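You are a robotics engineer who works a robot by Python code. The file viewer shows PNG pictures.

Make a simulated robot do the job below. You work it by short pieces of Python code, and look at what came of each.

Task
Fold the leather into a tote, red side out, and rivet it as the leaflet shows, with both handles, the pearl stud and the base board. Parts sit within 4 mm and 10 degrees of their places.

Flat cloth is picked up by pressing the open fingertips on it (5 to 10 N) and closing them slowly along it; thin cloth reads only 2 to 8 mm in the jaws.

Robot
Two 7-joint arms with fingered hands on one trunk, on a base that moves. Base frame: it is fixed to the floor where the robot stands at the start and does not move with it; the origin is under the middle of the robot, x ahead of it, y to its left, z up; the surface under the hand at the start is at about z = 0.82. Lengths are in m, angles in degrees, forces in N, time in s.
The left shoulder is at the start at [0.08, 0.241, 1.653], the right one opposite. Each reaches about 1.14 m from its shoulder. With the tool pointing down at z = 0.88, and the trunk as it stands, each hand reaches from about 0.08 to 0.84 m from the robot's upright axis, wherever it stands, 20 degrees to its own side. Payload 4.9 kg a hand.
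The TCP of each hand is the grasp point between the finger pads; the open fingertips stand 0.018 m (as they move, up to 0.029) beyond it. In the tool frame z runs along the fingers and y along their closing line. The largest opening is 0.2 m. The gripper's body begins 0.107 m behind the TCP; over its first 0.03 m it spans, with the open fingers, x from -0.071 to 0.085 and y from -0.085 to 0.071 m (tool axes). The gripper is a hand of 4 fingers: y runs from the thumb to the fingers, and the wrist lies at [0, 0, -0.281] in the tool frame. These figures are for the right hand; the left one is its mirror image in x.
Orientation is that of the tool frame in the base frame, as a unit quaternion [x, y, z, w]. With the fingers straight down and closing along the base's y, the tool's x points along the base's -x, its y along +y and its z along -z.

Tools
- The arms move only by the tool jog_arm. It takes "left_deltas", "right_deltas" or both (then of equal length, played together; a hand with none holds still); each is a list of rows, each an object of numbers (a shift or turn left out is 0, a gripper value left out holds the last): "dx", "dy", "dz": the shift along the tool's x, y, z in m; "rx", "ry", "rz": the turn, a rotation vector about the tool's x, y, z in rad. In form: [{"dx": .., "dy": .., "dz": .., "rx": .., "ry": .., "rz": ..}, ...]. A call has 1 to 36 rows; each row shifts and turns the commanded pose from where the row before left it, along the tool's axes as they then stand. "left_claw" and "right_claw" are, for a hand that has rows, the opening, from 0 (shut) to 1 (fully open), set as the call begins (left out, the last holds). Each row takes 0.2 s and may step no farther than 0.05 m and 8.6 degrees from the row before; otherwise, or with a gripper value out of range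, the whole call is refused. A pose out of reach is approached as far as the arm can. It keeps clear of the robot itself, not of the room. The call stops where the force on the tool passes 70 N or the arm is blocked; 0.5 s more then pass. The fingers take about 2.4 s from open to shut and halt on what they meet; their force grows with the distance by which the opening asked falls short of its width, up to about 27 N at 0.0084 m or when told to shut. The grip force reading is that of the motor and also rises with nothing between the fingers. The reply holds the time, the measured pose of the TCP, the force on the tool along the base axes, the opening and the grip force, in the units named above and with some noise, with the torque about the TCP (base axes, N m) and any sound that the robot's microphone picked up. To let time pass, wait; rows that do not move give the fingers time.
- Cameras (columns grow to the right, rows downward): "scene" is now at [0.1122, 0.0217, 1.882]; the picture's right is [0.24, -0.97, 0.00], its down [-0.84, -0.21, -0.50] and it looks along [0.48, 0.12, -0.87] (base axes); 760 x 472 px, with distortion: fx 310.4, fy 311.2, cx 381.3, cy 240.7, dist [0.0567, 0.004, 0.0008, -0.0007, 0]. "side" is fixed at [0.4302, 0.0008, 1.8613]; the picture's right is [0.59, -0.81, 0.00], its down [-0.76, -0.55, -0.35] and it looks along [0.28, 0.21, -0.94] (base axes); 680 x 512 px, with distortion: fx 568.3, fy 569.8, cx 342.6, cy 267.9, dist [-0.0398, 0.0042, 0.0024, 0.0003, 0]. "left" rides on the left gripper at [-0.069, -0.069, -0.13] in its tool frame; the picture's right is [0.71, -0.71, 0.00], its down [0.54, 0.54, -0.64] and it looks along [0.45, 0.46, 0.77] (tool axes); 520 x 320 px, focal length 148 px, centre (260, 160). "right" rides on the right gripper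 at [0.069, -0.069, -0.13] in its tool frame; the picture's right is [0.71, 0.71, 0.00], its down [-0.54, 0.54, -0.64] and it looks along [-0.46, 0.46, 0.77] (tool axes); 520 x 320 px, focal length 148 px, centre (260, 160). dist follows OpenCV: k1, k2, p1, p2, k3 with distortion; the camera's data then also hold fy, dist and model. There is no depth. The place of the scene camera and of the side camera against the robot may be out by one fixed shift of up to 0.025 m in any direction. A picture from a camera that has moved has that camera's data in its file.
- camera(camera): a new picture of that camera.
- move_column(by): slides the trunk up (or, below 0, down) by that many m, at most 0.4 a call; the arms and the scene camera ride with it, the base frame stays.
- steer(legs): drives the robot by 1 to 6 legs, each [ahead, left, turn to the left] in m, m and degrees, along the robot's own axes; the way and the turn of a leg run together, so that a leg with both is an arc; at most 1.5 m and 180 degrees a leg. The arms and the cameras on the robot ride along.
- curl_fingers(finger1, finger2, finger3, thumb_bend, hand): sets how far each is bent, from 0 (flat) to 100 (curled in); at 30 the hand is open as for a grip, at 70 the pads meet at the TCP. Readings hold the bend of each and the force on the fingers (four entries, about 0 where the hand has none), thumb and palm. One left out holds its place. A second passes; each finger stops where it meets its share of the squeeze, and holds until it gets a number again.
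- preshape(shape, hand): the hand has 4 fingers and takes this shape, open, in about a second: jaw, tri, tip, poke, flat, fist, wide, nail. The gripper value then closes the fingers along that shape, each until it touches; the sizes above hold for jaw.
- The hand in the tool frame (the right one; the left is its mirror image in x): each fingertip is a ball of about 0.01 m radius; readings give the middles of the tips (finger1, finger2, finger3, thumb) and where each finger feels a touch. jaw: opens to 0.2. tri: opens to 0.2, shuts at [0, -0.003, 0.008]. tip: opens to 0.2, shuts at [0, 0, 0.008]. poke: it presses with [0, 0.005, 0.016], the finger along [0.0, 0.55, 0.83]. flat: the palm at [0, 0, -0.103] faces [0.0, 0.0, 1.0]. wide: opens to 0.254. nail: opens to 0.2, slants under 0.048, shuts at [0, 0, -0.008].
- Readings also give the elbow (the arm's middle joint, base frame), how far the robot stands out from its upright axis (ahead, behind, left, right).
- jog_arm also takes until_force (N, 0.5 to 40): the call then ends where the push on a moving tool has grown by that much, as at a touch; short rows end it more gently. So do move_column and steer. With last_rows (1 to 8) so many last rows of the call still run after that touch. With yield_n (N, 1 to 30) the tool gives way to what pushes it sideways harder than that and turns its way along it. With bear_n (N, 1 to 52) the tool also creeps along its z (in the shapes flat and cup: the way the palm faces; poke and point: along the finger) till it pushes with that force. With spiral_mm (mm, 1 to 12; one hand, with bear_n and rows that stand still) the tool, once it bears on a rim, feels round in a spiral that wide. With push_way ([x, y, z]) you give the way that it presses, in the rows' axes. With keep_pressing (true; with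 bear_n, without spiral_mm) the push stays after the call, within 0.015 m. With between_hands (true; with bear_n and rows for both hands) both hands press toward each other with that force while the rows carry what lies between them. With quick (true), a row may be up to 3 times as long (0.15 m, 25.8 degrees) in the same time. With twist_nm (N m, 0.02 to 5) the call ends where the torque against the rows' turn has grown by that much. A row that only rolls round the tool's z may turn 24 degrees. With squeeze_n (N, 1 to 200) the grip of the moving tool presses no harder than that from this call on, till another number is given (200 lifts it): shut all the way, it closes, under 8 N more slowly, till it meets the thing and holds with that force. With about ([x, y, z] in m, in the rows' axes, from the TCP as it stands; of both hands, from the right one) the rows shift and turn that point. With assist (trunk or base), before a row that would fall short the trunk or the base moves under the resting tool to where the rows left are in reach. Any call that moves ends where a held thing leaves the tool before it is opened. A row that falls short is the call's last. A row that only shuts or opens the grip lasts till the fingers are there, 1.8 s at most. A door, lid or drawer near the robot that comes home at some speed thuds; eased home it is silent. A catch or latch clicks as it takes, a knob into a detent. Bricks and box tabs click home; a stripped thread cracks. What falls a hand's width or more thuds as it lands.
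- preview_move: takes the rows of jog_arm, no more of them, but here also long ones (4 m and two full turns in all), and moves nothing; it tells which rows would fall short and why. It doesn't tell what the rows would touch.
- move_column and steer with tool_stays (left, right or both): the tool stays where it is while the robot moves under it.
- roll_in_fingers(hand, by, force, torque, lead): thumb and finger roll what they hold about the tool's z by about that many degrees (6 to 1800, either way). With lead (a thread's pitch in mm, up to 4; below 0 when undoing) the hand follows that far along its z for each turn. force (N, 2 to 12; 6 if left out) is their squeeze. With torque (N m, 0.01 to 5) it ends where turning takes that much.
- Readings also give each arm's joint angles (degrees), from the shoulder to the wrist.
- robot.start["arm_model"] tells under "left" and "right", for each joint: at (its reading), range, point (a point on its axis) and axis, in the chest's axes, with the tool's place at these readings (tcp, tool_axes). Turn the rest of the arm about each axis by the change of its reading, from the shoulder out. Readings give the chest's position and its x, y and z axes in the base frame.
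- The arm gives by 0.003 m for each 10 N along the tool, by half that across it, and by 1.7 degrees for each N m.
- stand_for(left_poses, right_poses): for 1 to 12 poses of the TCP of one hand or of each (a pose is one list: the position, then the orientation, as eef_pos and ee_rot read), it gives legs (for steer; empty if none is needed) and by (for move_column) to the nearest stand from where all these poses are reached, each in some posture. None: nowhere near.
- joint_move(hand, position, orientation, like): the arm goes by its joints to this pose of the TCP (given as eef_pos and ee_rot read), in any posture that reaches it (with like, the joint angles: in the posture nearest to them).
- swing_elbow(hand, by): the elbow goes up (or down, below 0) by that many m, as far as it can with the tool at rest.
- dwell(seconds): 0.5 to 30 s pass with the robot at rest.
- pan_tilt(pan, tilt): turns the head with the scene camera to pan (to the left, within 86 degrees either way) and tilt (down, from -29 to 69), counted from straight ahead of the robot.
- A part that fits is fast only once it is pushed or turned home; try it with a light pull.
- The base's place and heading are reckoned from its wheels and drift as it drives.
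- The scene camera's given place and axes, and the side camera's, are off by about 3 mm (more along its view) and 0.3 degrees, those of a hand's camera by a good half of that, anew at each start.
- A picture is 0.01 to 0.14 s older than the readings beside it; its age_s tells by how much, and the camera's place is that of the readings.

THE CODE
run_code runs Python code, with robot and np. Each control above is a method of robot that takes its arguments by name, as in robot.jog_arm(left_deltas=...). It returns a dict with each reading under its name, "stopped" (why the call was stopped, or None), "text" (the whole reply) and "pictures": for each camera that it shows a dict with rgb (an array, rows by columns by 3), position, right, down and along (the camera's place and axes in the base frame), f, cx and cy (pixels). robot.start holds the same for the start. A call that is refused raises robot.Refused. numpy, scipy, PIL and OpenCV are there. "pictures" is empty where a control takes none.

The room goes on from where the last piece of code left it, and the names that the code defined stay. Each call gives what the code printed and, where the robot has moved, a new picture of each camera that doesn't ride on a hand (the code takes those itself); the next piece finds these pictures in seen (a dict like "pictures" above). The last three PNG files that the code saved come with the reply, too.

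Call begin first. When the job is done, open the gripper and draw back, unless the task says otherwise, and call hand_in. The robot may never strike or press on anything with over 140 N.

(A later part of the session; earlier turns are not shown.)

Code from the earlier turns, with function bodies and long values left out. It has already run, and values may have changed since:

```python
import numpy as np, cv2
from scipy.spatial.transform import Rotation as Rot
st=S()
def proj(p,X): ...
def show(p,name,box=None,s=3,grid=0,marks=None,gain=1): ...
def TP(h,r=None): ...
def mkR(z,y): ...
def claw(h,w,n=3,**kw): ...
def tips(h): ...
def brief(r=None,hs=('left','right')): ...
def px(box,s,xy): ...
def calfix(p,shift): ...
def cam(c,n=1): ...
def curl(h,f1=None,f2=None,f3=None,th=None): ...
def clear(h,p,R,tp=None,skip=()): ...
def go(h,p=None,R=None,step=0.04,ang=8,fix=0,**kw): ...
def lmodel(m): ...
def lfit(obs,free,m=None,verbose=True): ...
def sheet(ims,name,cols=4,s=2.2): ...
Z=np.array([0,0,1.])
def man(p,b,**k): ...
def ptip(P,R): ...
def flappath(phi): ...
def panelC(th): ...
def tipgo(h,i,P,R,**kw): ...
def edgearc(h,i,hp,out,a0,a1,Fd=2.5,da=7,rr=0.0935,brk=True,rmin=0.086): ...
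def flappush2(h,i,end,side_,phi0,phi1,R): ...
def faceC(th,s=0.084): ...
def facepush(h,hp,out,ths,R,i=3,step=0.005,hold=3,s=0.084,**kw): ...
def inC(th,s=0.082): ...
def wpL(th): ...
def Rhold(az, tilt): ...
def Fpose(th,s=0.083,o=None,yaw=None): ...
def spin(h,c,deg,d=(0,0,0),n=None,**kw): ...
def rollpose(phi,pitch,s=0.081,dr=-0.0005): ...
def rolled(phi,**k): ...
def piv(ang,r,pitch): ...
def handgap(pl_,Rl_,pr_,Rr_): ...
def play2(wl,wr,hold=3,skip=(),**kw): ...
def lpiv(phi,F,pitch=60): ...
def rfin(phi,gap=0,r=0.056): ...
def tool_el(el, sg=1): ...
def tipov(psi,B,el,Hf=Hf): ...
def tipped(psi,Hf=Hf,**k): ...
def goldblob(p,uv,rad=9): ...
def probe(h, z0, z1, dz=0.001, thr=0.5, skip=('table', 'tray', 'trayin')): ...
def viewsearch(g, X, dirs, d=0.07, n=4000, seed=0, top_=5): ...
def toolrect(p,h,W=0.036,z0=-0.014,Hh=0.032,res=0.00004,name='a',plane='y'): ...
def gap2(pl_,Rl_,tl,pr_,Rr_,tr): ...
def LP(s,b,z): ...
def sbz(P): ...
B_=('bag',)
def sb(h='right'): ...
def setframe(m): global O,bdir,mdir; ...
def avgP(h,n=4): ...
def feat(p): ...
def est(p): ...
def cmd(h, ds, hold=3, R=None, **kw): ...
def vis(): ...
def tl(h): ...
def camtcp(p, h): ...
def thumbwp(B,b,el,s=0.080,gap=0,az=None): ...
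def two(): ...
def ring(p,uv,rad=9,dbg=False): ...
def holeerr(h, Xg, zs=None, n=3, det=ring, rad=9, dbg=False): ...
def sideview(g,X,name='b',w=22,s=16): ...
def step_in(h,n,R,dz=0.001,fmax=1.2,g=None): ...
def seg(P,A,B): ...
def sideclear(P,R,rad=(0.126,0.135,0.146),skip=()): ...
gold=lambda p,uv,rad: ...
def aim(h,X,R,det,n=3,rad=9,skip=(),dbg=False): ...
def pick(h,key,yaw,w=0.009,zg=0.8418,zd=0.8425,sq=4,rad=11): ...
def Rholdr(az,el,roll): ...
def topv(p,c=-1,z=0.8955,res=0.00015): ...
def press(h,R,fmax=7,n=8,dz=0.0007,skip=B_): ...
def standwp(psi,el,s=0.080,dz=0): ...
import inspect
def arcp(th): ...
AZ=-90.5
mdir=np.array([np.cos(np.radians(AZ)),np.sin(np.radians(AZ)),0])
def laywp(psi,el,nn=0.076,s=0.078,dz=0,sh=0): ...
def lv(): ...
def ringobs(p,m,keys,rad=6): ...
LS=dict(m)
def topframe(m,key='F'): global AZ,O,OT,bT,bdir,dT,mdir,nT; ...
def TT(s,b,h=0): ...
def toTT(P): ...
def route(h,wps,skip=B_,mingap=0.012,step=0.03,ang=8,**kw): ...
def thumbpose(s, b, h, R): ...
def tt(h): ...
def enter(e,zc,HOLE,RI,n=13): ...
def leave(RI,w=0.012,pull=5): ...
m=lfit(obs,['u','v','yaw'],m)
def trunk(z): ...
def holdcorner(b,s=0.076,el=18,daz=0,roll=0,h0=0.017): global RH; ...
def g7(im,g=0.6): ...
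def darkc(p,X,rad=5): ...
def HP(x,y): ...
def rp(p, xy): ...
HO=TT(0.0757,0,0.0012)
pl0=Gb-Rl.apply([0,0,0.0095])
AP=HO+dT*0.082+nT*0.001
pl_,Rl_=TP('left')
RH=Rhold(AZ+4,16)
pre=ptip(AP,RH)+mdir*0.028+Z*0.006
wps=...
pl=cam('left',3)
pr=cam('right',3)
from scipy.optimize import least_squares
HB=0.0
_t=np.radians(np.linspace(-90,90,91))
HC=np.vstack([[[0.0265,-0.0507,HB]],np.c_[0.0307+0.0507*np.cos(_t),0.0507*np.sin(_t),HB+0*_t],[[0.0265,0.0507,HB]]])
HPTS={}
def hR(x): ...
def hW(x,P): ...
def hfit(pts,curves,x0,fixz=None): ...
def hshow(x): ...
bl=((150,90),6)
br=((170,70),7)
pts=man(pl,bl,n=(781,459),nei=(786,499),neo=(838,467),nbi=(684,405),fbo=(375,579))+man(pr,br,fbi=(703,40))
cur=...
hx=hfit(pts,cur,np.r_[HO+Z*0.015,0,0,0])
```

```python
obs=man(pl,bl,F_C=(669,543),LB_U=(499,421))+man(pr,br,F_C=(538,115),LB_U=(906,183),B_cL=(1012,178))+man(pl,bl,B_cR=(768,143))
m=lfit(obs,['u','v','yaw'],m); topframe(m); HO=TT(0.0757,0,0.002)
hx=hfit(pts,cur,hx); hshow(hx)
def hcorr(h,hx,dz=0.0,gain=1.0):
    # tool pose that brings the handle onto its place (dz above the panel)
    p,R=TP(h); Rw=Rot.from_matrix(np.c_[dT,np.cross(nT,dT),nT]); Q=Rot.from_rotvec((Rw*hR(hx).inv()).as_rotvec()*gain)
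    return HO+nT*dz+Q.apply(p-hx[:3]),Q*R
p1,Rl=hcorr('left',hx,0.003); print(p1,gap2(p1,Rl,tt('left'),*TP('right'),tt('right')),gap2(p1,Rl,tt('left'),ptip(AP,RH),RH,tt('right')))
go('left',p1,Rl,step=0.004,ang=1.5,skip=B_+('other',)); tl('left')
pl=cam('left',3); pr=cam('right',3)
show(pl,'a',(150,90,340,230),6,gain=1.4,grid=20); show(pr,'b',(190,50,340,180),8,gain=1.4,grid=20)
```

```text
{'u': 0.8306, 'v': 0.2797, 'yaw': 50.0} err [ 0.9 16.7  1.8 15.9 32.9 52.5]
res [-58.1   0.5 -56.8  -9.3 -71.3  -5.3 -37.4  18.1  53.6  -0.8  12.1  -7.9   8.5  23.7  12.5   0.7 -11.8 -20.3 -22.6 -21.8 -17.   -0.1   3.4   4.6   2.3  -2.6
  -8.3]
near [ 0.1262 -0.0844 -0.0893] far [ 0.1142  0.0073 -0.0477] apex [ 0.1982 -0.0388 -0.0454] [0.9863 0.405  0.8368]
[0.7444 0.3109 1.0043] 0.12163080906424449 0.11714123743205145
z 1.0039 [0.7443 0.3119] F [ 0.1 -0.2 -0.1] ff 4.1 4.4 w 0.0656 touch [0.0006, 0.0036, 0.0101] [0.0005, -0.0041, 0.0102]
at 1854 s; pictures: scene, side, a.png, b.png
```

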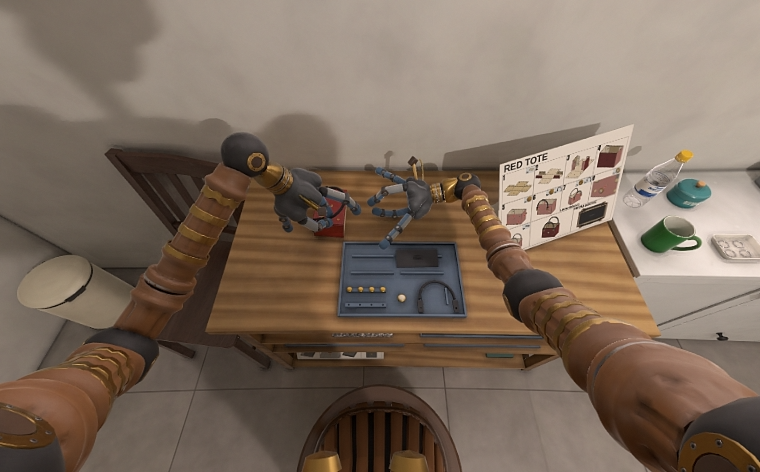

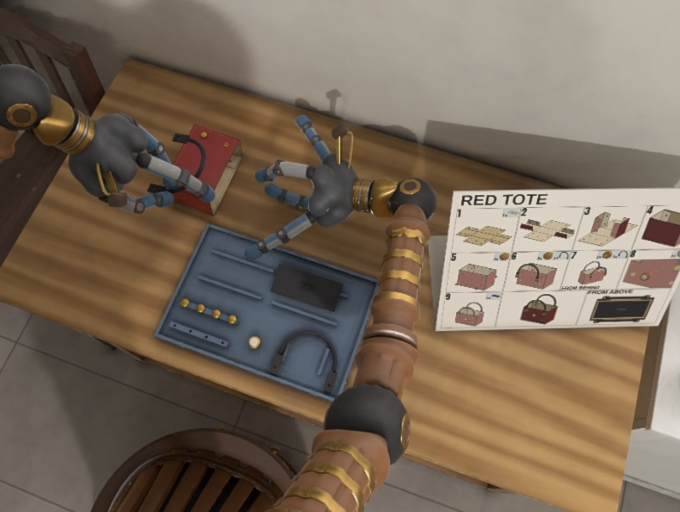

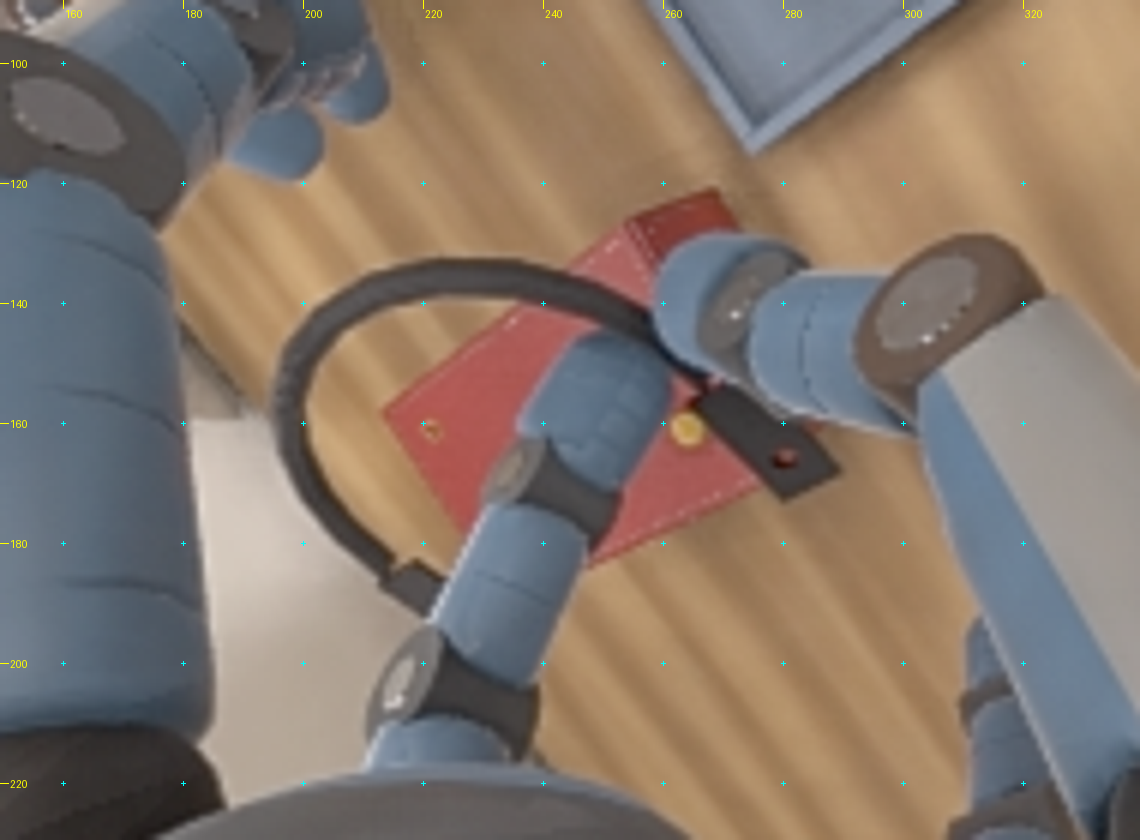

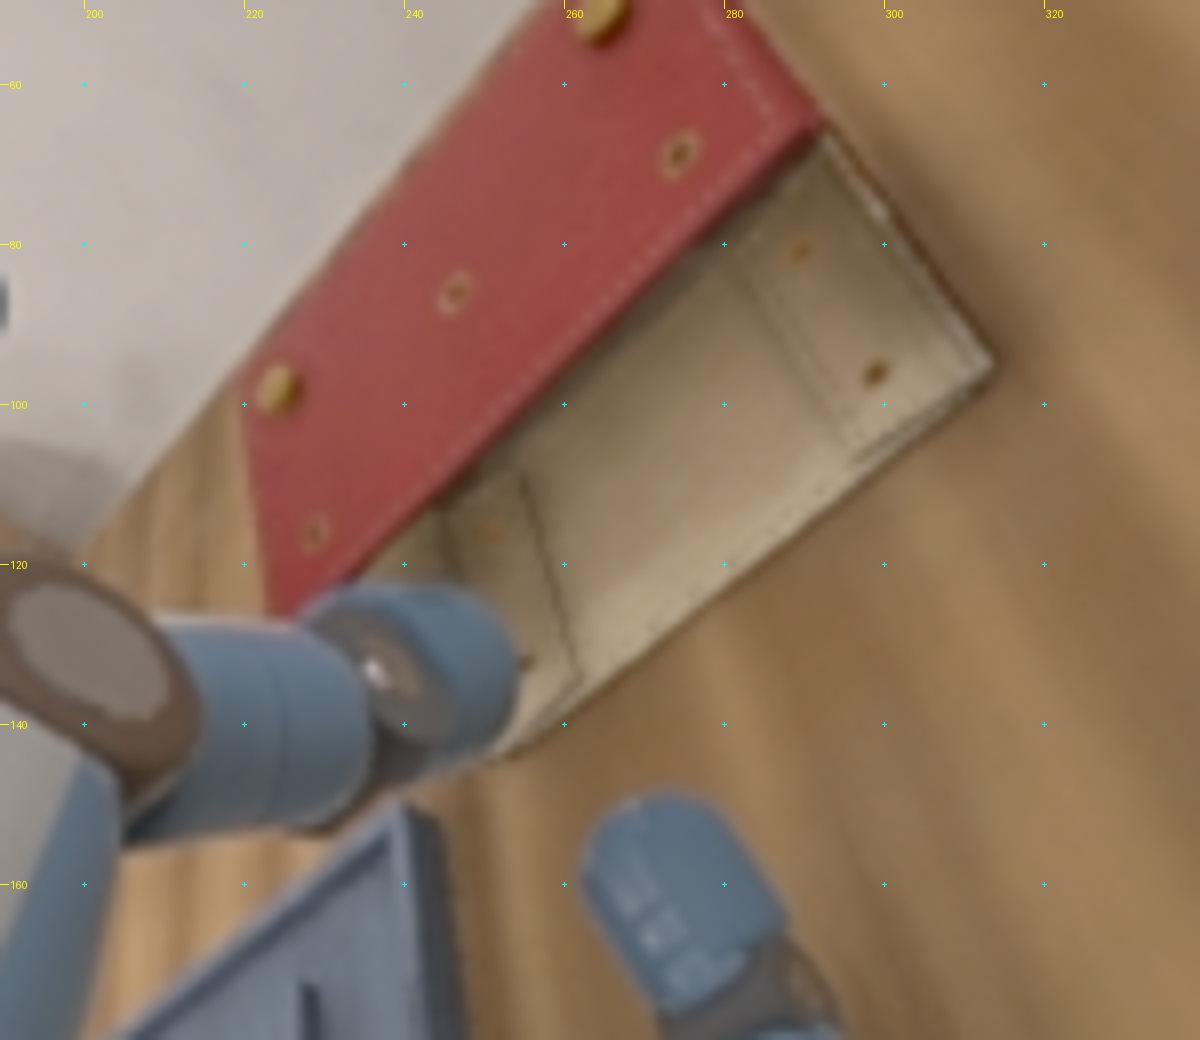

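```python
def gn(f):
    out=set()
    def rec(c):
        out.update(c.co_names)
        for k in c.co_consts:
            if hasattr(k,'co_names'): rec(k)
    rec(f.__code__); return sorted(n for n in out if n in globals() and not callable(globals()[n]) and not inspect.ismodule(globals()[n]))
import types
used={}
for k,v in list(globals().items()):
    if isinstance(v,types.FunctionType):
        for n in gn(v): used.setdefault(n,[]).append(k)
for n in used: print(n,str(globals()[n])[:70].replace('\n',' '),used[n][:6])
```

```text
r {'stopped': None, 'text': 't: 1645.4\nleft_eef_pos: [0.631, 0.6395, 0. ['upd', 'pose', 'brief', 'FT', 'tips', 'chest']
st <S object at 0x7f23c9c0d7f0> ['upd', 'pose', 'brief', 'FT', 'tips', 'chest']
c_ [119 104  92] ['ray', 'hR', 'hcorr']
CAL {'right': array([ 0.0003,  0.0008,  0.0005,  0.0019,  0.0032, -0.004 , ['cam']
robot <__main__.Robot object at 0x7f23dbbbc980> ['_cam0', 'play', 'prev', 'jm', 'shape', 'curl']
RTi Rotation.from_matrix(array([[ 0.9573,  0.289 ,  0.    ],               ['toT', 'TP', 'FT', 'chest', 'clear', 'fing']
RT Rotation.from_matrix(array([[ 0.9573, -0.289 ,  0.    ],               ['jm']
P0L [0.853 0.    0.82 ] ['PL']
upL [0.5   0.    0.866] ['PL', 'panel']
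Rl Rotation.from_matrix(array([[-0.0304,  0.9875,  0.155 ],               ['panel']
nL [ 0.866  0.    -0.5  ] ['panel']
tiles {5: array([[[136, 122, 110],         [137, 123, 111],         [137, 12 ['panel']
B {'A': ((100, 0), 4), 'B': ((140, 60), 5), 'C': ((120, 0), 4.5), 'D': ( ['T']
V [{'position': array([0.49  , 0.2575, 1.0338]), 'right': array([-0.4229 ['T']
CV [('right', {'position': array([0.8222, 0.1416, 1.0197]), 'right': arra ['res']
pri [0.3, 0.3, 0.05] ['res']
HC [[ 0.0265 -0.0507  0.    ]  [ 0.0307 -0.0507  0.    ]  [ 0.0325 -0.050 ['calfix', 'hfit']
names ['upd', 'pose', 'Kd', 'Rc', 'ray', 'hit', 'hitplane', 'proj', 'tri', ' ['calfix']
AM {'left': {'at': [28.51, -8.75, 3.28, 123.16, 0.58, -114.31, 58.49], 'r ['fk', 'ik']
NAT {'left': array([ 10.,  15., -15.,  90.,   0., -80.,   0.]), 'right': a ['ik']
x 0.024 ['ik', 'lfit', 'vis', 'hfit']
OBS {'wall': ((1.2, 0, 1), Rotation.from_matrix(array([[1., 0., 0.],       ['setleaf', 'clear']
MARG {'wall': 0.005, 'table': -0.012, 'tray': 0.0, 'chairback': 0.02, 'cabi ['checkrows']
EA 0.033 ['lmodel', 'flappush']
FL 0.032 ['lmodel']
HA 0.036 ['lmodel', 'hinge', 'Fpose', 'rolled', 'tipped']
HB 0.0 ['lmodel', 'hinge', 'hshow']
HL 0.094 ['lmodel']
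TK 0.0013 ['lpt']
LM {'u': 0.8816162232108099, 'v': 0.2599480456383545, 'yaw': 90.448861203 ['lfit', 'overlay', 'autoobs', 'hinge', 'scanfit', 'axes']
Z [0. 0. 1.] ['endpt', 'flappush', 'panelpush', 'panelstart', 'edgearc', 'facepush']
R0 Rotation.from_matrix(array([[ 0.0238,  0.9997,  0.0003],               ['wpL']
al 17.18745140611629 ['wpL']
ea [ 0.0308 -0.0006  0.    ] ['wpL']
hp [0.9337 0.2144 0.8223] ['wpL']
offt [-0.     -0.0008  0.008 ] ['wpL']
out [0.0183 0.9998 0.    ] ['wpL']
rr 0.07698512472184946 ['wpL']
H [0.883  0.3    0.8222] ['rollpose', 'rolled', 'piv', 'rfin', 'lpiv']
a {'position': array([0.7683, 0.0808, 0.9822]), 'right': array([-0.6401, ['rollpose', 'rolled', 'piv', 'rfin', 'lpiv', 'tool_el']
RP Rotation.from_matrix(array([[ 0.9998, -0.0077,  0.0157],               ['rfin']
tp2 [-0.0003  0.0547  0.0089] ['rfin']
CAMO {'right': array([ 0.069, -0.069, -0.13 ]), 'left': array([-0.069, -0.0 ['viewsearch', 'camtcp']
CAMR {'right': array([[ 0.71, -0.54, -0.46],        [ 0.71,  0.54,  0.46],  ['viewsearch', 'camtcp']
O [0.8329 0.2824 0.8222] ['LP', 'sbz', 'setframe', 'standwp', 'laywp', 'topframe']
bdir [-0.7662  0.6426  0.    ] ['LP', 'sbz', 'setframe', 'topv', 'topframe']
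mdir [ 0.6426  0.7662 -0.    ] ['LP', 'sbz', 'setframe', 'topv', 'standwp', 'laywp']
RIV {'s0': array([0.5574, 0.2554, 0.8462]), 's1': array([0.5578, 0.2236, 0 ['feat']
X0 [[0.5601 0.2237 0.841 ]  [0.5604 0.191  0.841 ]  [0.6054 0.2236 0.841  ['vis']
h right ['vis']
pref {'position': array([0.4694, 0.2133, 0.9869]), 'right': array([-0.4235, ['vis']
AZ 50.015015227898935 ['thumbwp', 'standwp', 'laywp', 'topframe', 'holdcorner']
HH right ['thumbwp']
RIVC {'left': array([0.07  , 0.0696, 0.132 ])} ['holeerr']
B_ ('bag',) ['step_in', 'enter', 'leave', 'holdcorner']
FIX {'rim': [((0.525, -0.073), (0.525, 0.285)), ((0.525, 0.285), (0.766, 0 ['sideclear']
TRAY {'l0': array([0.6037, 0.2553]), 'l1': array([0.6037, 0.2233]), 'l2': a ['sideclear', 'pick']
SKT ('table', 'tray', 'trayin') ['pick']
OT [0.8329 0.2824 0.9024] ['topframe', 'TT', 'toTT']
bT [-0.7662  0.6426  0.    ] ['topframe', 'TT', 'toTT']
dT [ 0.6391  0.7621 -0.1033] ['topframe', 'TT', 'toTT', 'hR', 'hcorr']
nT [0.0664 0.0792 0.9947] ['topframe', 'TT', 'toTT', 'holdcorner', 'hR', 'hcorr']
RH Rotation.from_matrix(array([[ 0.9988,  0.0136, -0.0475],               ['holdcorner']
A [0.8 0.3 1. ] ['HP']
HPTS {'n': (0, -0.0507, 0), 'neo': (-0.011, -0.0587, 0), 'nei': (-0.011, -0 ['hfit', 'hshow']
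HO [0.8814 0.3403 0.8966] ['hcorr']
at 1854 s; pictures: none, as the robot has not moved
```

```python
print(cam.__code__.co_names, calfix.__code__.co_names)
HCURVE=HC.copy(); HB=0.0697
def hfit(pts,curves,x0,verbose=True):
    def f(x):
        r=[]
        for p,k,uv in pts: r+=list(proj(p,hW(x,HPTS[k]))[0]-uv)
        for p,uvs in curves:
            C=proj(p,hW(x,HCURVE)); A=C[:-1]; B=C[1:]
            for q in uvs:
                t=np.clip(((q-A)*(B-A)).sum(1)/(((B-A)**2).sum(1)+1e-9),0,1); D=q-(A+t[:,None]*(B-A)); i=np.argmin((D**2).sum(1)); n=(B-A)[i]; r.append((D[i][0]*n[1]-D[i][1]*n[0])/np.linalg.norm(n))
        return np.array(r)
    s=least_squares(f,x0,x_scale=[1e-3]*3+[1e-2]*3,loss='soft_l1')
    if verbose: print('res',np.round(s.fun,1))
    assert np.median(np.abs(s.fun))<1.5,'handle fit bad'
    return s.x
def hshow(x):
    print('near',toTT(hW(x,HPTS['n'])[0]),'far',toTT(hW(x,HPTS['f'])[0]),'apex',toTT(hW(x,(0.0814,0,0))[0]),hW(x,(0.0814,0,0))[0])
def near(h,p,R,dmax=0.02,amax=8):
    p0,R0=TP(h); d=np.linalg.norm(p-p0); a=np.degrees((R*R0.inv()).magnitude()); print('move %.4f m %.1f deg'%(d,a))
    assert d<dmax and a<amax,'move too large'
m=dict(LS); m.update(u=0.8652,v=0.3764,yaw=-91.2)
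print(lmodel(m)[0]['F_cL'],lmodel(m)[0]['F_UL'])
ps=cam('side',3)
obs=man(pr,((190,50),8),F_C=(454,293),F_UL=(679,155),F_UR=(315,534),LB_U=(877,372))+ringobs(ps,m,['F_UL'],5)+man(pl,((150,90),6),F_UL=(432,431))
m=lfit(obs,['u','v','yaw'],m); topframe(m); HO=TT(0.0757,0,0.002); print(OT,AZ)
hx=hfit(pts,cur,np.r_[HO+Z*0.015,0,0,0]); hshow(hx); brief()
```

```text
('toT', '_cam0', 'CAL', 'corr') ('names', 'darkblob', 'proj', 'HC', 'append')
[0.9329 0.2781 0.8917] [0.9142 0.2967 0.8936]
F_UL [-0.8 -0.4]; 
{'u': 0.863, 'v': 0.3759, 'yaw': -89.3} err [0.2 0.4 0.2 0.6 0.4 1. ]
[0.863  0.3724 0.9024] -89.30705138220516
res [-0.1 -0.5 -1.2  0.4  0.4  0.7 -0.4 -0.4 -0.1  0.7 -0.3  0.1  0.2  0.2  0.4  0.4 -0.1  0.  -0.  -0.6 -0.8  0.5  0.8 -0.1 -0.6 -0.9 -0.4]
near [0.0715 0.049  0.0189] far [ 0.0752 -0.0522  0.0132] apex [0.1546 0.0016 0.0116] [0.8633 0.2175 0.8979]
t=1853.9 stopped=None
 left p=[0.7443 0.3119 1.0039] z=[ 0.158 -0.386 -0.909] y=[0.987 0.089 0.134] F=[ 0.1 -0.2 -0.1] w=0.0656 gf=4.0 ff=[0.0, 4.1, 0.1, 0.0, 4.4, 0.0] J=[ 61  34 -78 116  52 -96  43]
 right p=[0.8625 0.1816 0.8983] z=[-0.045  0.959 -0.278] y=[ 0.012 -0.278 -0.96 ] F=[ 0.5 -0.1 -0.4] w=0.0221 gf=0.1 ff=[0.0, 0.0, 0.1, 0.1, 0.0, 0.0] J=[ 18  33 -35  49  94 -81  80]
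at 1854 s; pictures: none, as the robot has not moved
```

```python
pprev=np.array([0.8145,0.2606,0.9183]); Rprev=mkR([0.004,0.11,-0.994],[0.998,0.066,0.011])
def hcorr(p,R,hx,dz=0.0):
    Rw=Rot.from_matrix(np.c_[dT,np.cross(nT,dT),nT]); Q=Rw*hR(hx).inv()
    return HO+nT*dz+Q.apply(p-hx[:3]),Q*R
p1,Rlh=hcorr(pprev,Rprev,hx,0.012); print(p1,Rlh.apply([0,0,1]),np.degrees((Rlh*Rprev.inv()).magnitude()))
assert np.linalg.norm(p1-pprev)<0.015
route('left',[(p1+[-0.01,0.01,0.03],Rlh),(p1,Rlh)],step=0.008,ang=3); tl('left')
pl=cam('left',3); pr=cam('right',3)
def hmarks(p,x): return proj(p,hW(x,np.vstack([list(HPTS.values()),HCURVE[::10]])))
xe=np.r_[HO+nT*0.012,0,0,0]
show(pl,'a',(150,90,340,230),6,gain=1.4,marks=hmarks(pl,xe)); show(pr,'b',(190,40,340,170),8,gain=1.4,marks=hmarks(pr,xe))
```

```text
[0.8137 0.2572 0.9151] [ 0.0604  0.0554 -0.9966] 5.0229423053714255
route gap 0.022
z 0.9147 [0.8121 0.2555] F [ 0.1 -0.3 -0.2] ff 4.1 4.4 w 0.0656 touch [0.0, 0.0037, 0.0101] [-0.0001, -0.0035, 0.0102]
at 1858 s; pictures: scene, side, a.png, b.png
```

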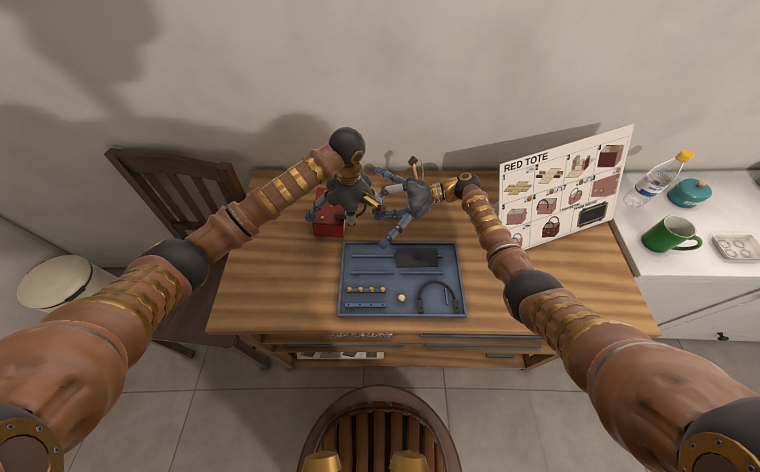

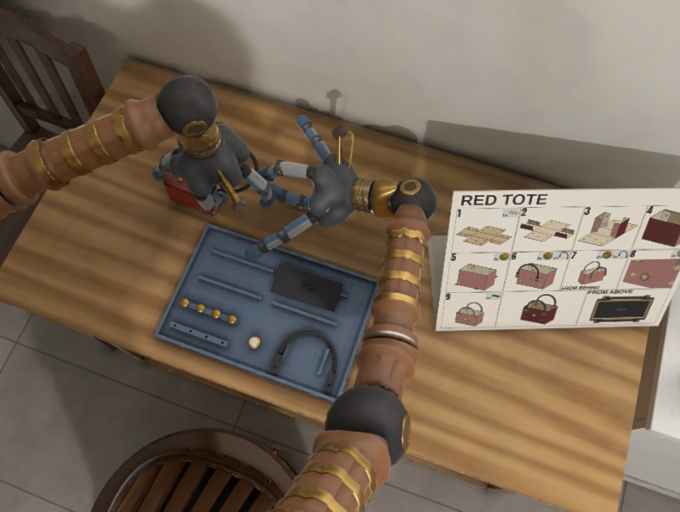

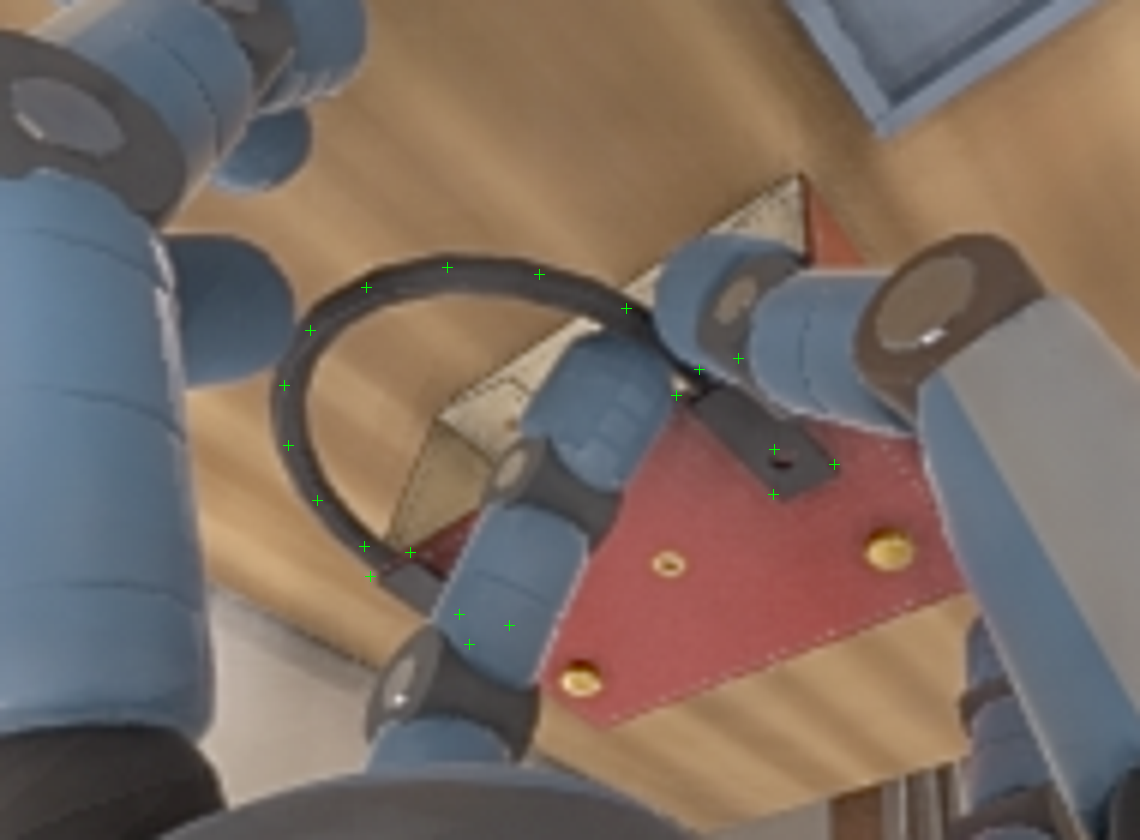

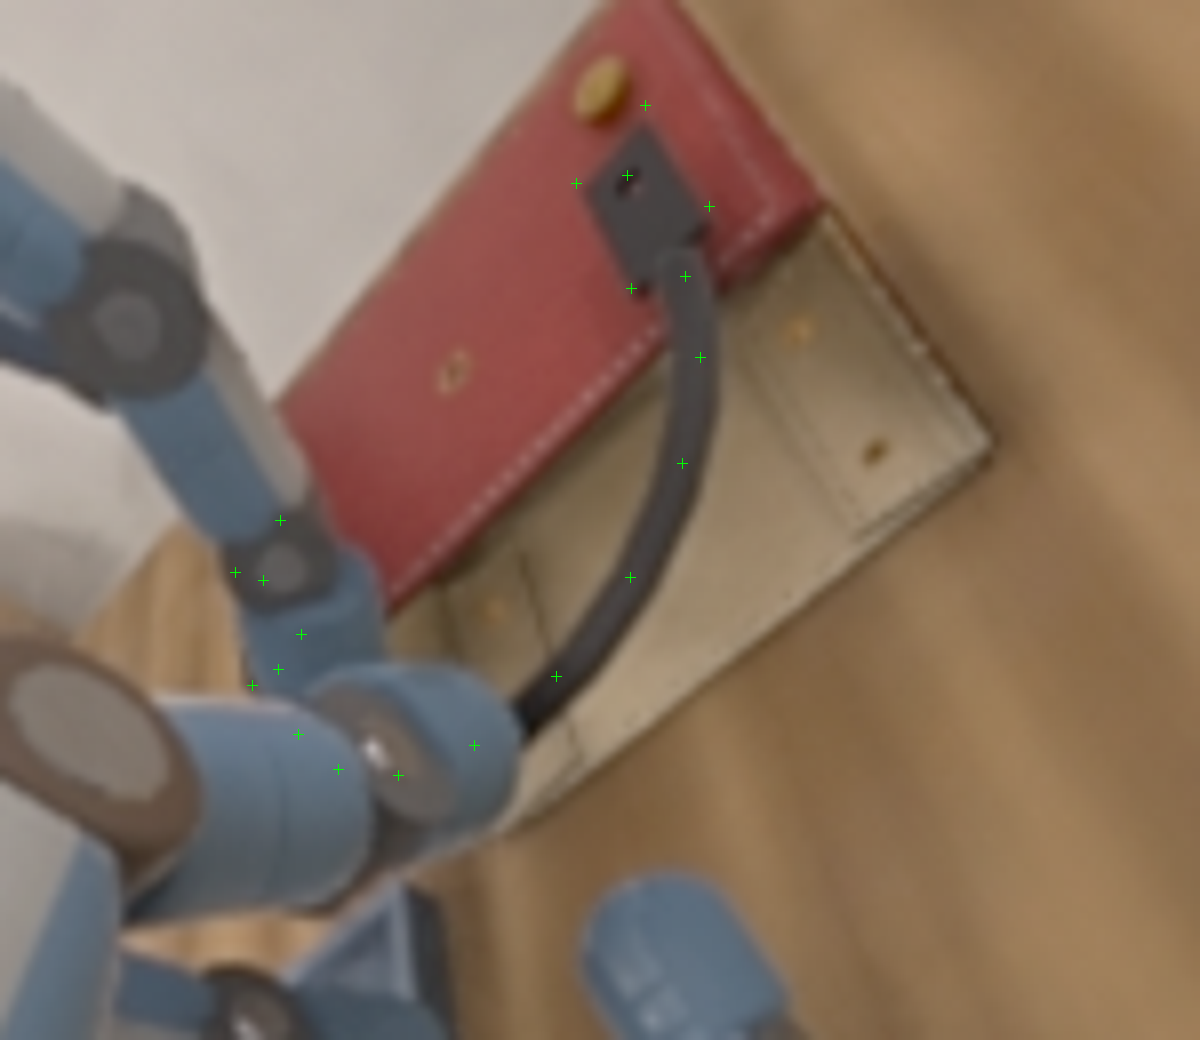

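```python
cmd('left',[np.array([0.0004,0.0005,0])-nT*0.0035]*3,R=Rlh,skip=B_); tl('left')
pl=cam('left',3); pr=cam('right',3)
xe=np.r_[HO+nT*0.0015,0,0,0]
show(pl,'a',(150,90,340,230),6,gain=1.4,marks=hmarks(pl,xe)); show(pr,'b',(190,40,340,170),8,gain=1.4,marks=hmarks(pr,xe))
```

```text
z 0.9036 [0.814  0.2588] F [0.3 0.5 1.2] ff 3.8 4.2 w 0.0652 touch [0.0002, 0.0037, 0.0095] [-0.0006, -0.004, 0.0097]
at 1860 s; pictures: scene, side, a.png, b.png
```

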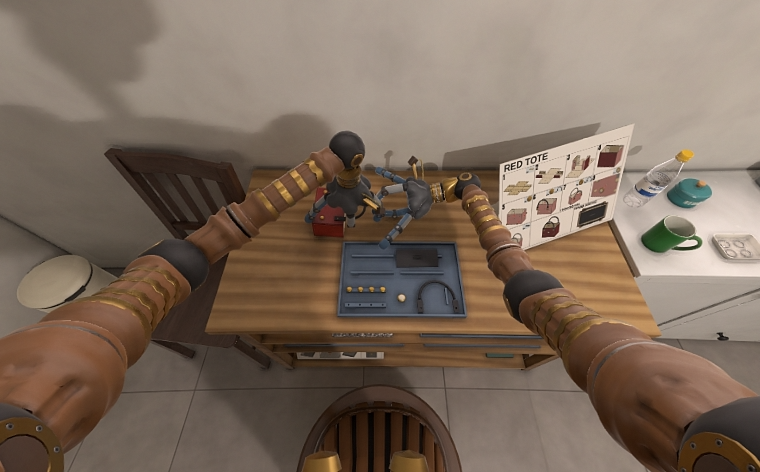

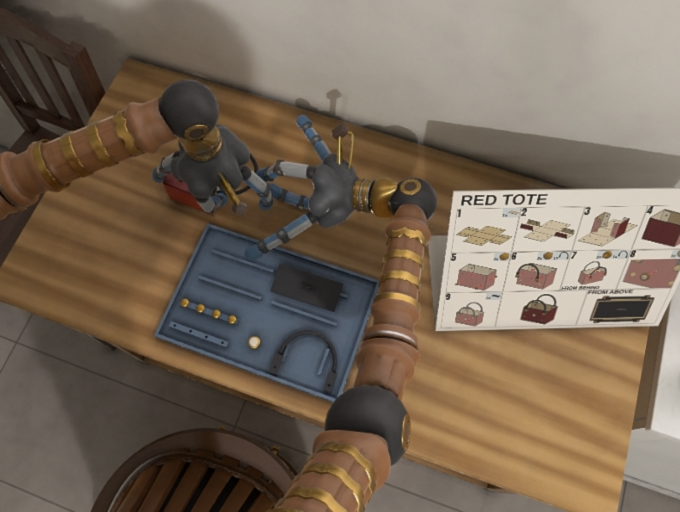

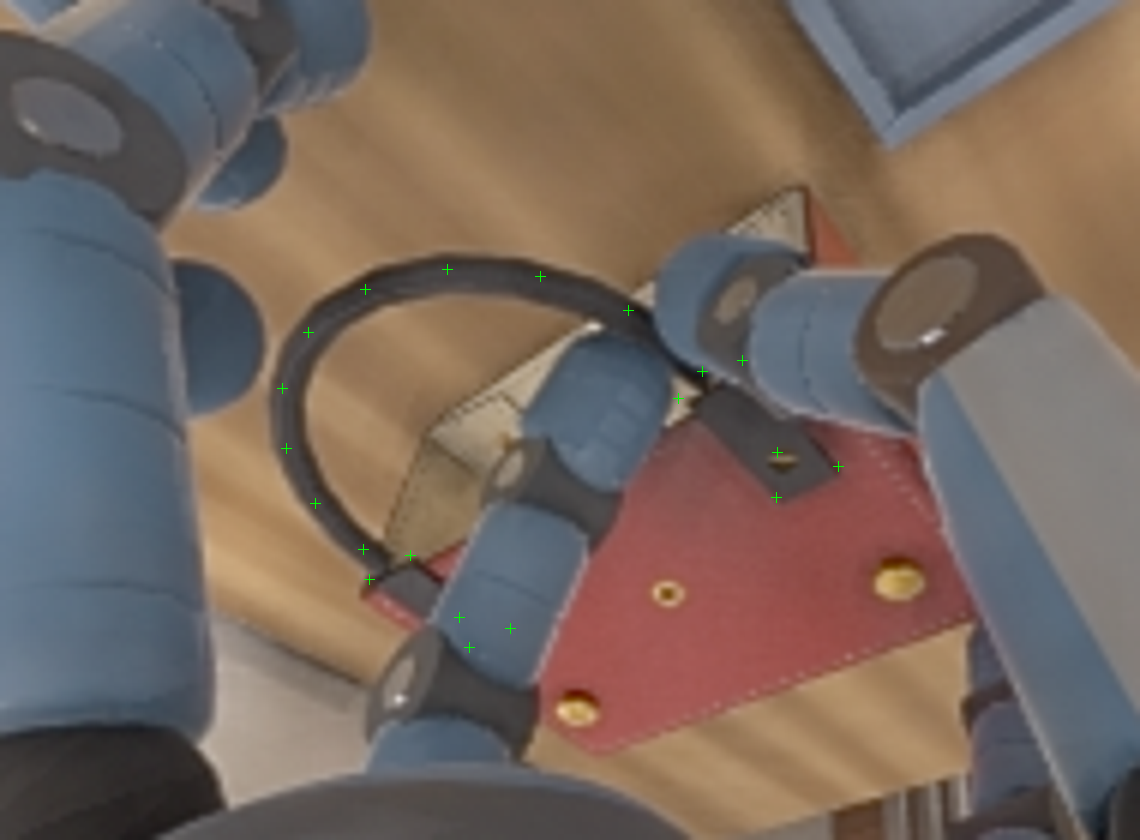

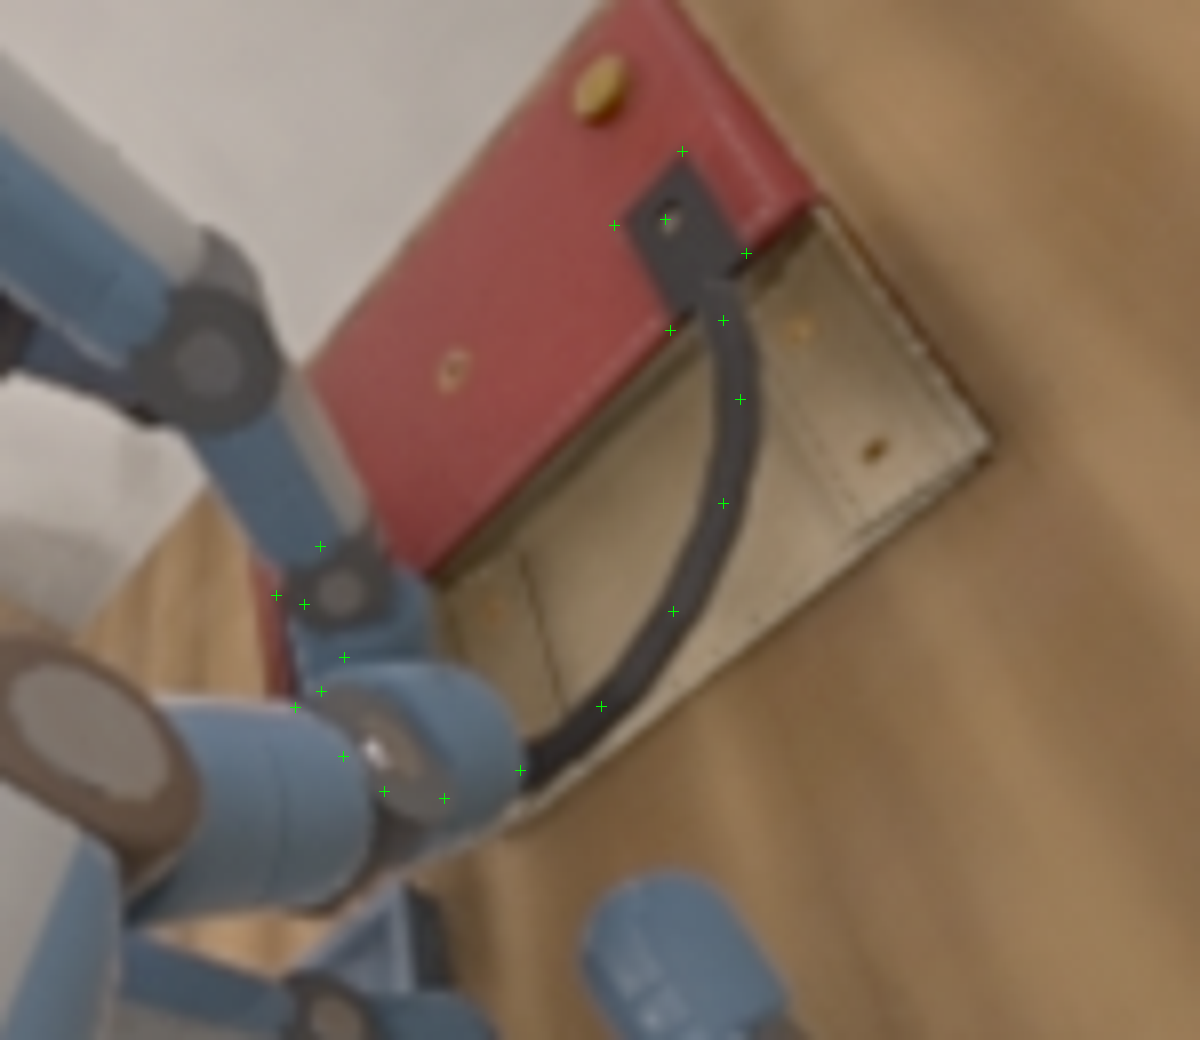

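```python
br=((190,40),8)
pts=man(pl,bl,n=(782,459),nei=(786,500),neo=(840,468),nbi=(688,405))+man(pr,br,f=(670,216),feo=(683,158),fei=(624,222))
cur=[(pl,[px(*bl,q) for q in [(620,311),(540,281),(470,273),(400,282),(330,318),(292,380),(289,430),(307,490),(347,540)]]),(pr,[px(*br,q) for q in [(727,320),(739,400),(724,505),(672,615),(603,708),(545,762)]])]
hx=hfit(pts,cur,xe); hshow(hx)
AP=hW(hx,(0.0814,0,0))[0]
TRs=tt('right').copy(); TRs[0]=[0.122,0,0.003]; TRs[2]=[-0.122,0,0.003]
pg=AP-RH.apply([0,0,0.0075]); print(pg,gap2(*TP('left'),tt('left'),pg,RH,TRs),gap2(*TP('left'),tt('left'),pg,RH,tt('right')))
near('right',pg,RH,0.04)
route('right',[(pg+mdir*0.02,RH),(pg,RH)],step=0.006); brief(hs=('right',)); print(tips('right'),AP)
pl=cam('left',3); pr=cam('right',3)
show(pl,'a',(150,90,340,230),6,gain=1.4,marks=hmarks(pl,hx)); show(pr,'b',(200,70,340,190),8,gain=1.4,marks=hmarks(pr,hx))
```

```text
res [-0.2 -0.4 -1.3  0.2  0.   0.6 -0.8 -0.4 -0.1  0.3  0.5 -1.  -0.7  0.1  0.6  0.4  0.2 -0.1 -0.2  0.1  0.1 -0.6 -0.9 -0.1  0.4 -0.1 -0.1 -0.6 -1.1]
near [0.0737 0.0501 0.0028] far [ 0.0749 -0.0513  0.0027] apex [0.1557 0.0004 0.0026] [0.8645 0.2173 0.8889]
[0.8648 0.2101 0.891 ] 0.021803362252864063 0.021803362252864063
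move 0.0300 m 0.2 deg
route gap 0.020
t=1861.2 stopped=None
 right p=[0.8635 0.2091 0.8912] z=[-0.045  0.959 -0.278] y=[ 0.012 -0.278 -0.96 ] F=[-0.1  0.3  0.3] w=0.0221 gf=0.1 ff=[0.1, 0.1, 0.1, 0.0, 0.0, 0.1] J=[ 15  33 -34  48  94 -79  79]
[[1.0102 0.2027 0.8943]
 [0.8634 0.2116 0.8705]
 [0.7182 0.1897 0.8946]
 [0.8628 0.2225 0.9088]] [0.8645 0.2173 0.8889]
at 1861 s; pictures: scene, side, a.png, b.png
```

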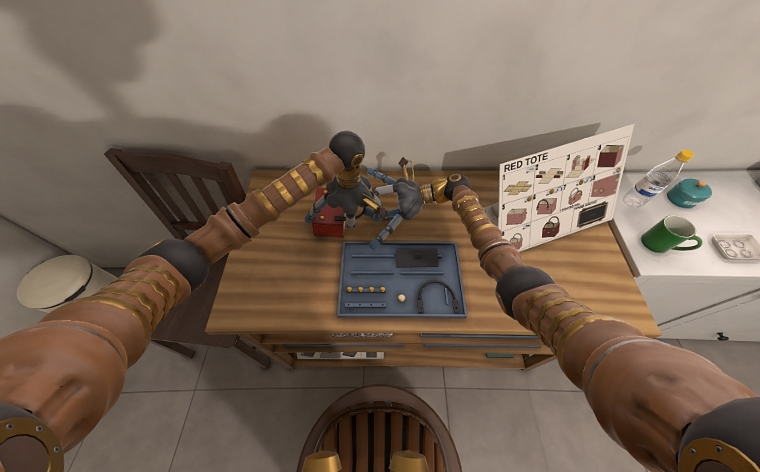

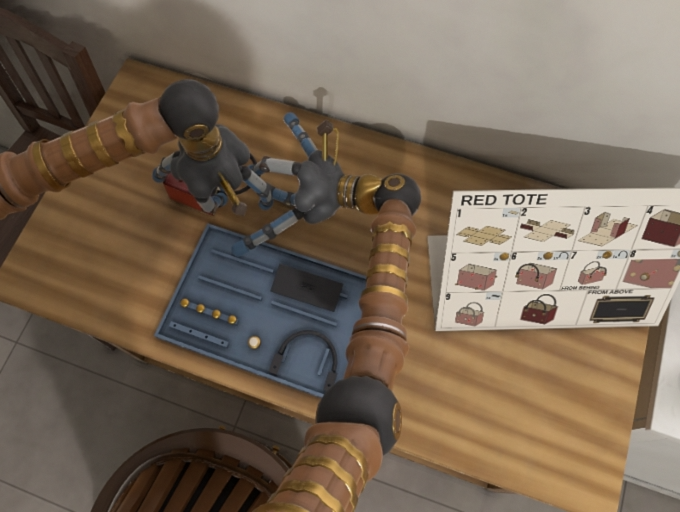

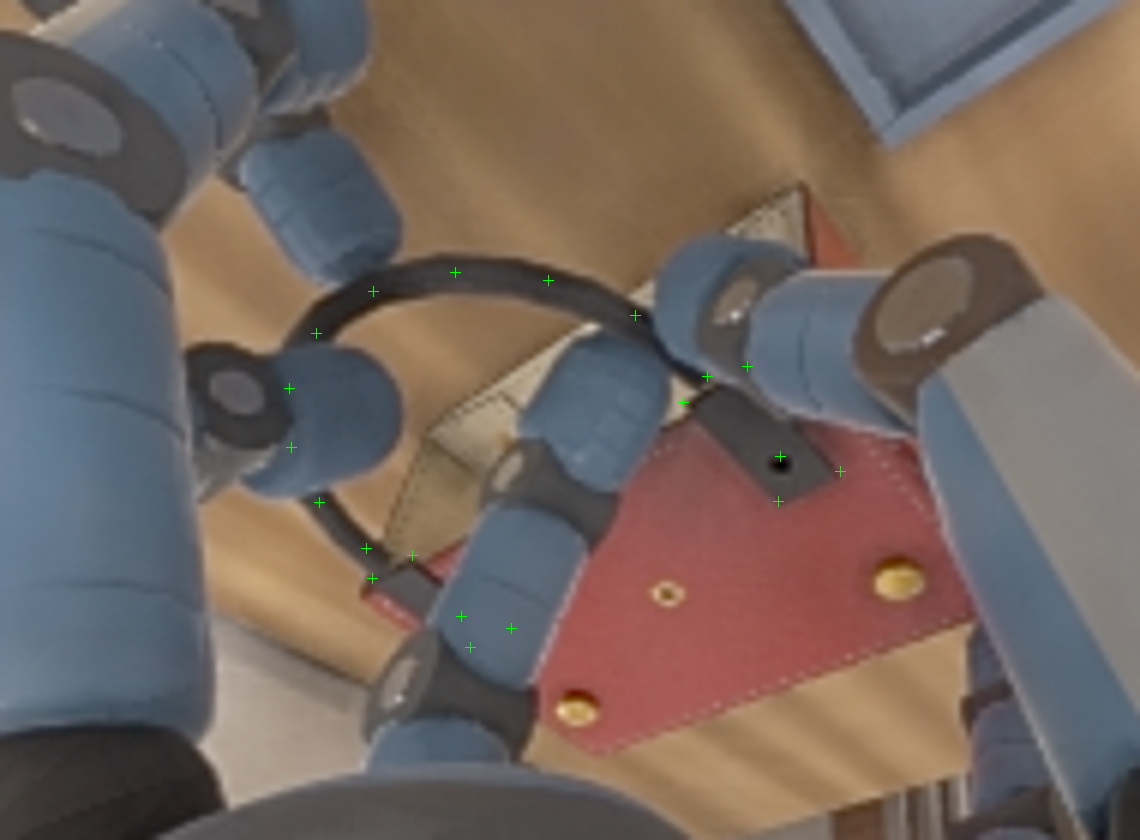

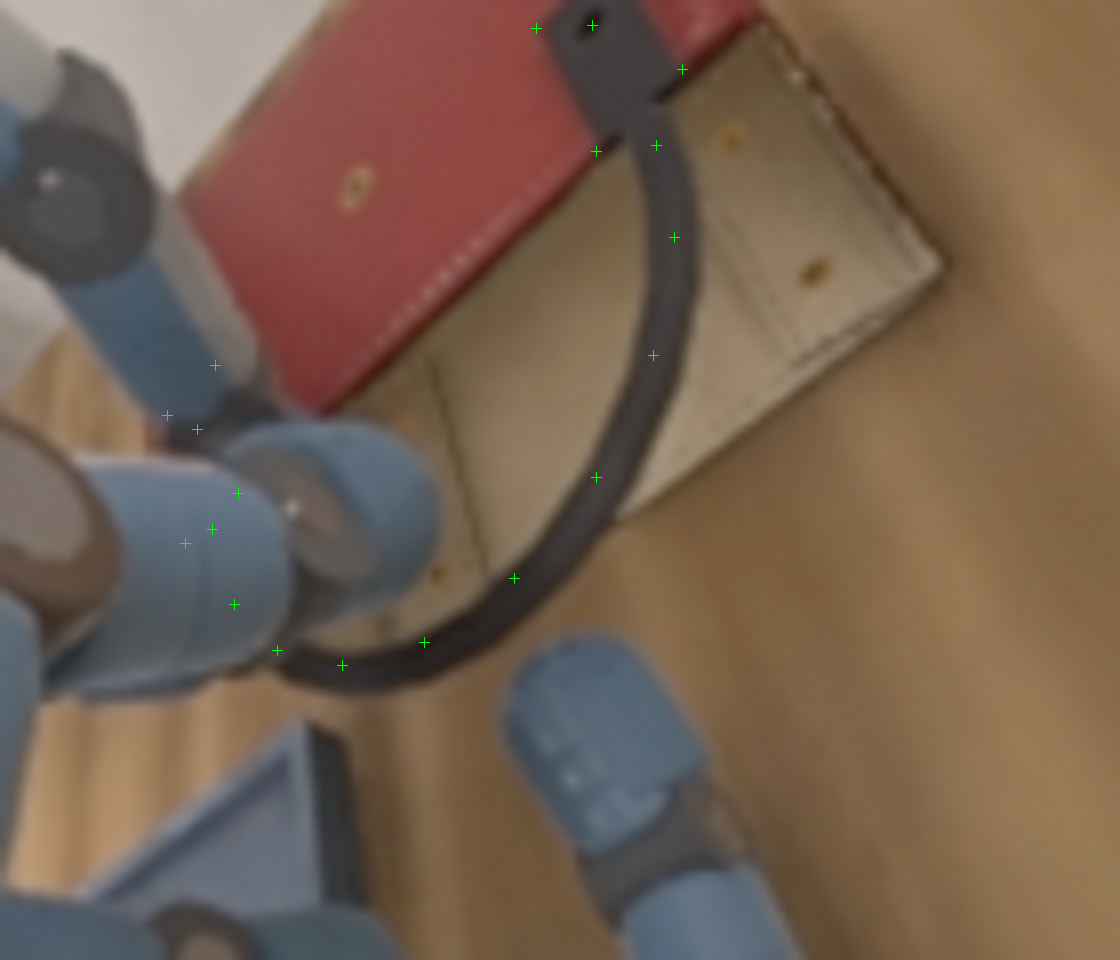

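```python
claw('right',0,n=10,squeeze_n=6,skip=B_); tl('right'); tl('left')
assert st.r['right_finger forces'][1]>3 and st.r['right_gripper_width']>0.0015
a=cam('right',2)
curl('left',f2=65,th=65); print(tt('left').round(3).tolist(),st.r['left_bend'],st.r['left_finger forces']); tl('right')
b=cam('right',2); c=cam('left',2)
sheet([a['rgb'][60:190,200:340],b['rgb'][60:190,200:340],c['rgb'][100:230,170:310]],'a',cols=3,s=4)
```

```text
z 0.8912 [0.8634 0.2092] F [-0.   0.  -0.1] ff 5.6 5.7 w 0.0047 touch [-0.0011, 0.0041, 0.0085] [-0.0006, -0.0031, 0.0075]
z 0.9036 [0.8142 0.2588] F [-0.   0.4  1.1] ff 3.5 3.3 w 0.0652 touch [-0.0002, 0.0038, 0.0104] [0.0, -0.0028, 0.0099]
[[-0.079, 0.0, 0.014], [0.0, 0.017, 0.008], [0.122, -0.0, 0.003], [0.0, -0.019, 0.009]] [42.0, 67.0, 22.0, 66.0] [0.0, 0.1, 0.0, 0.0, 0.0, 0.0]
z 0.8912 [0.8635 0.2091] F [-0.1 -0.1  0.1] ff 5.8 5.7 w 0.0047 touch [0.0002, 0.0044, 0.0083] [-0.0007, -0.0025, 0.0083]
at 1865 s; pictures: scene, side, a.png
```

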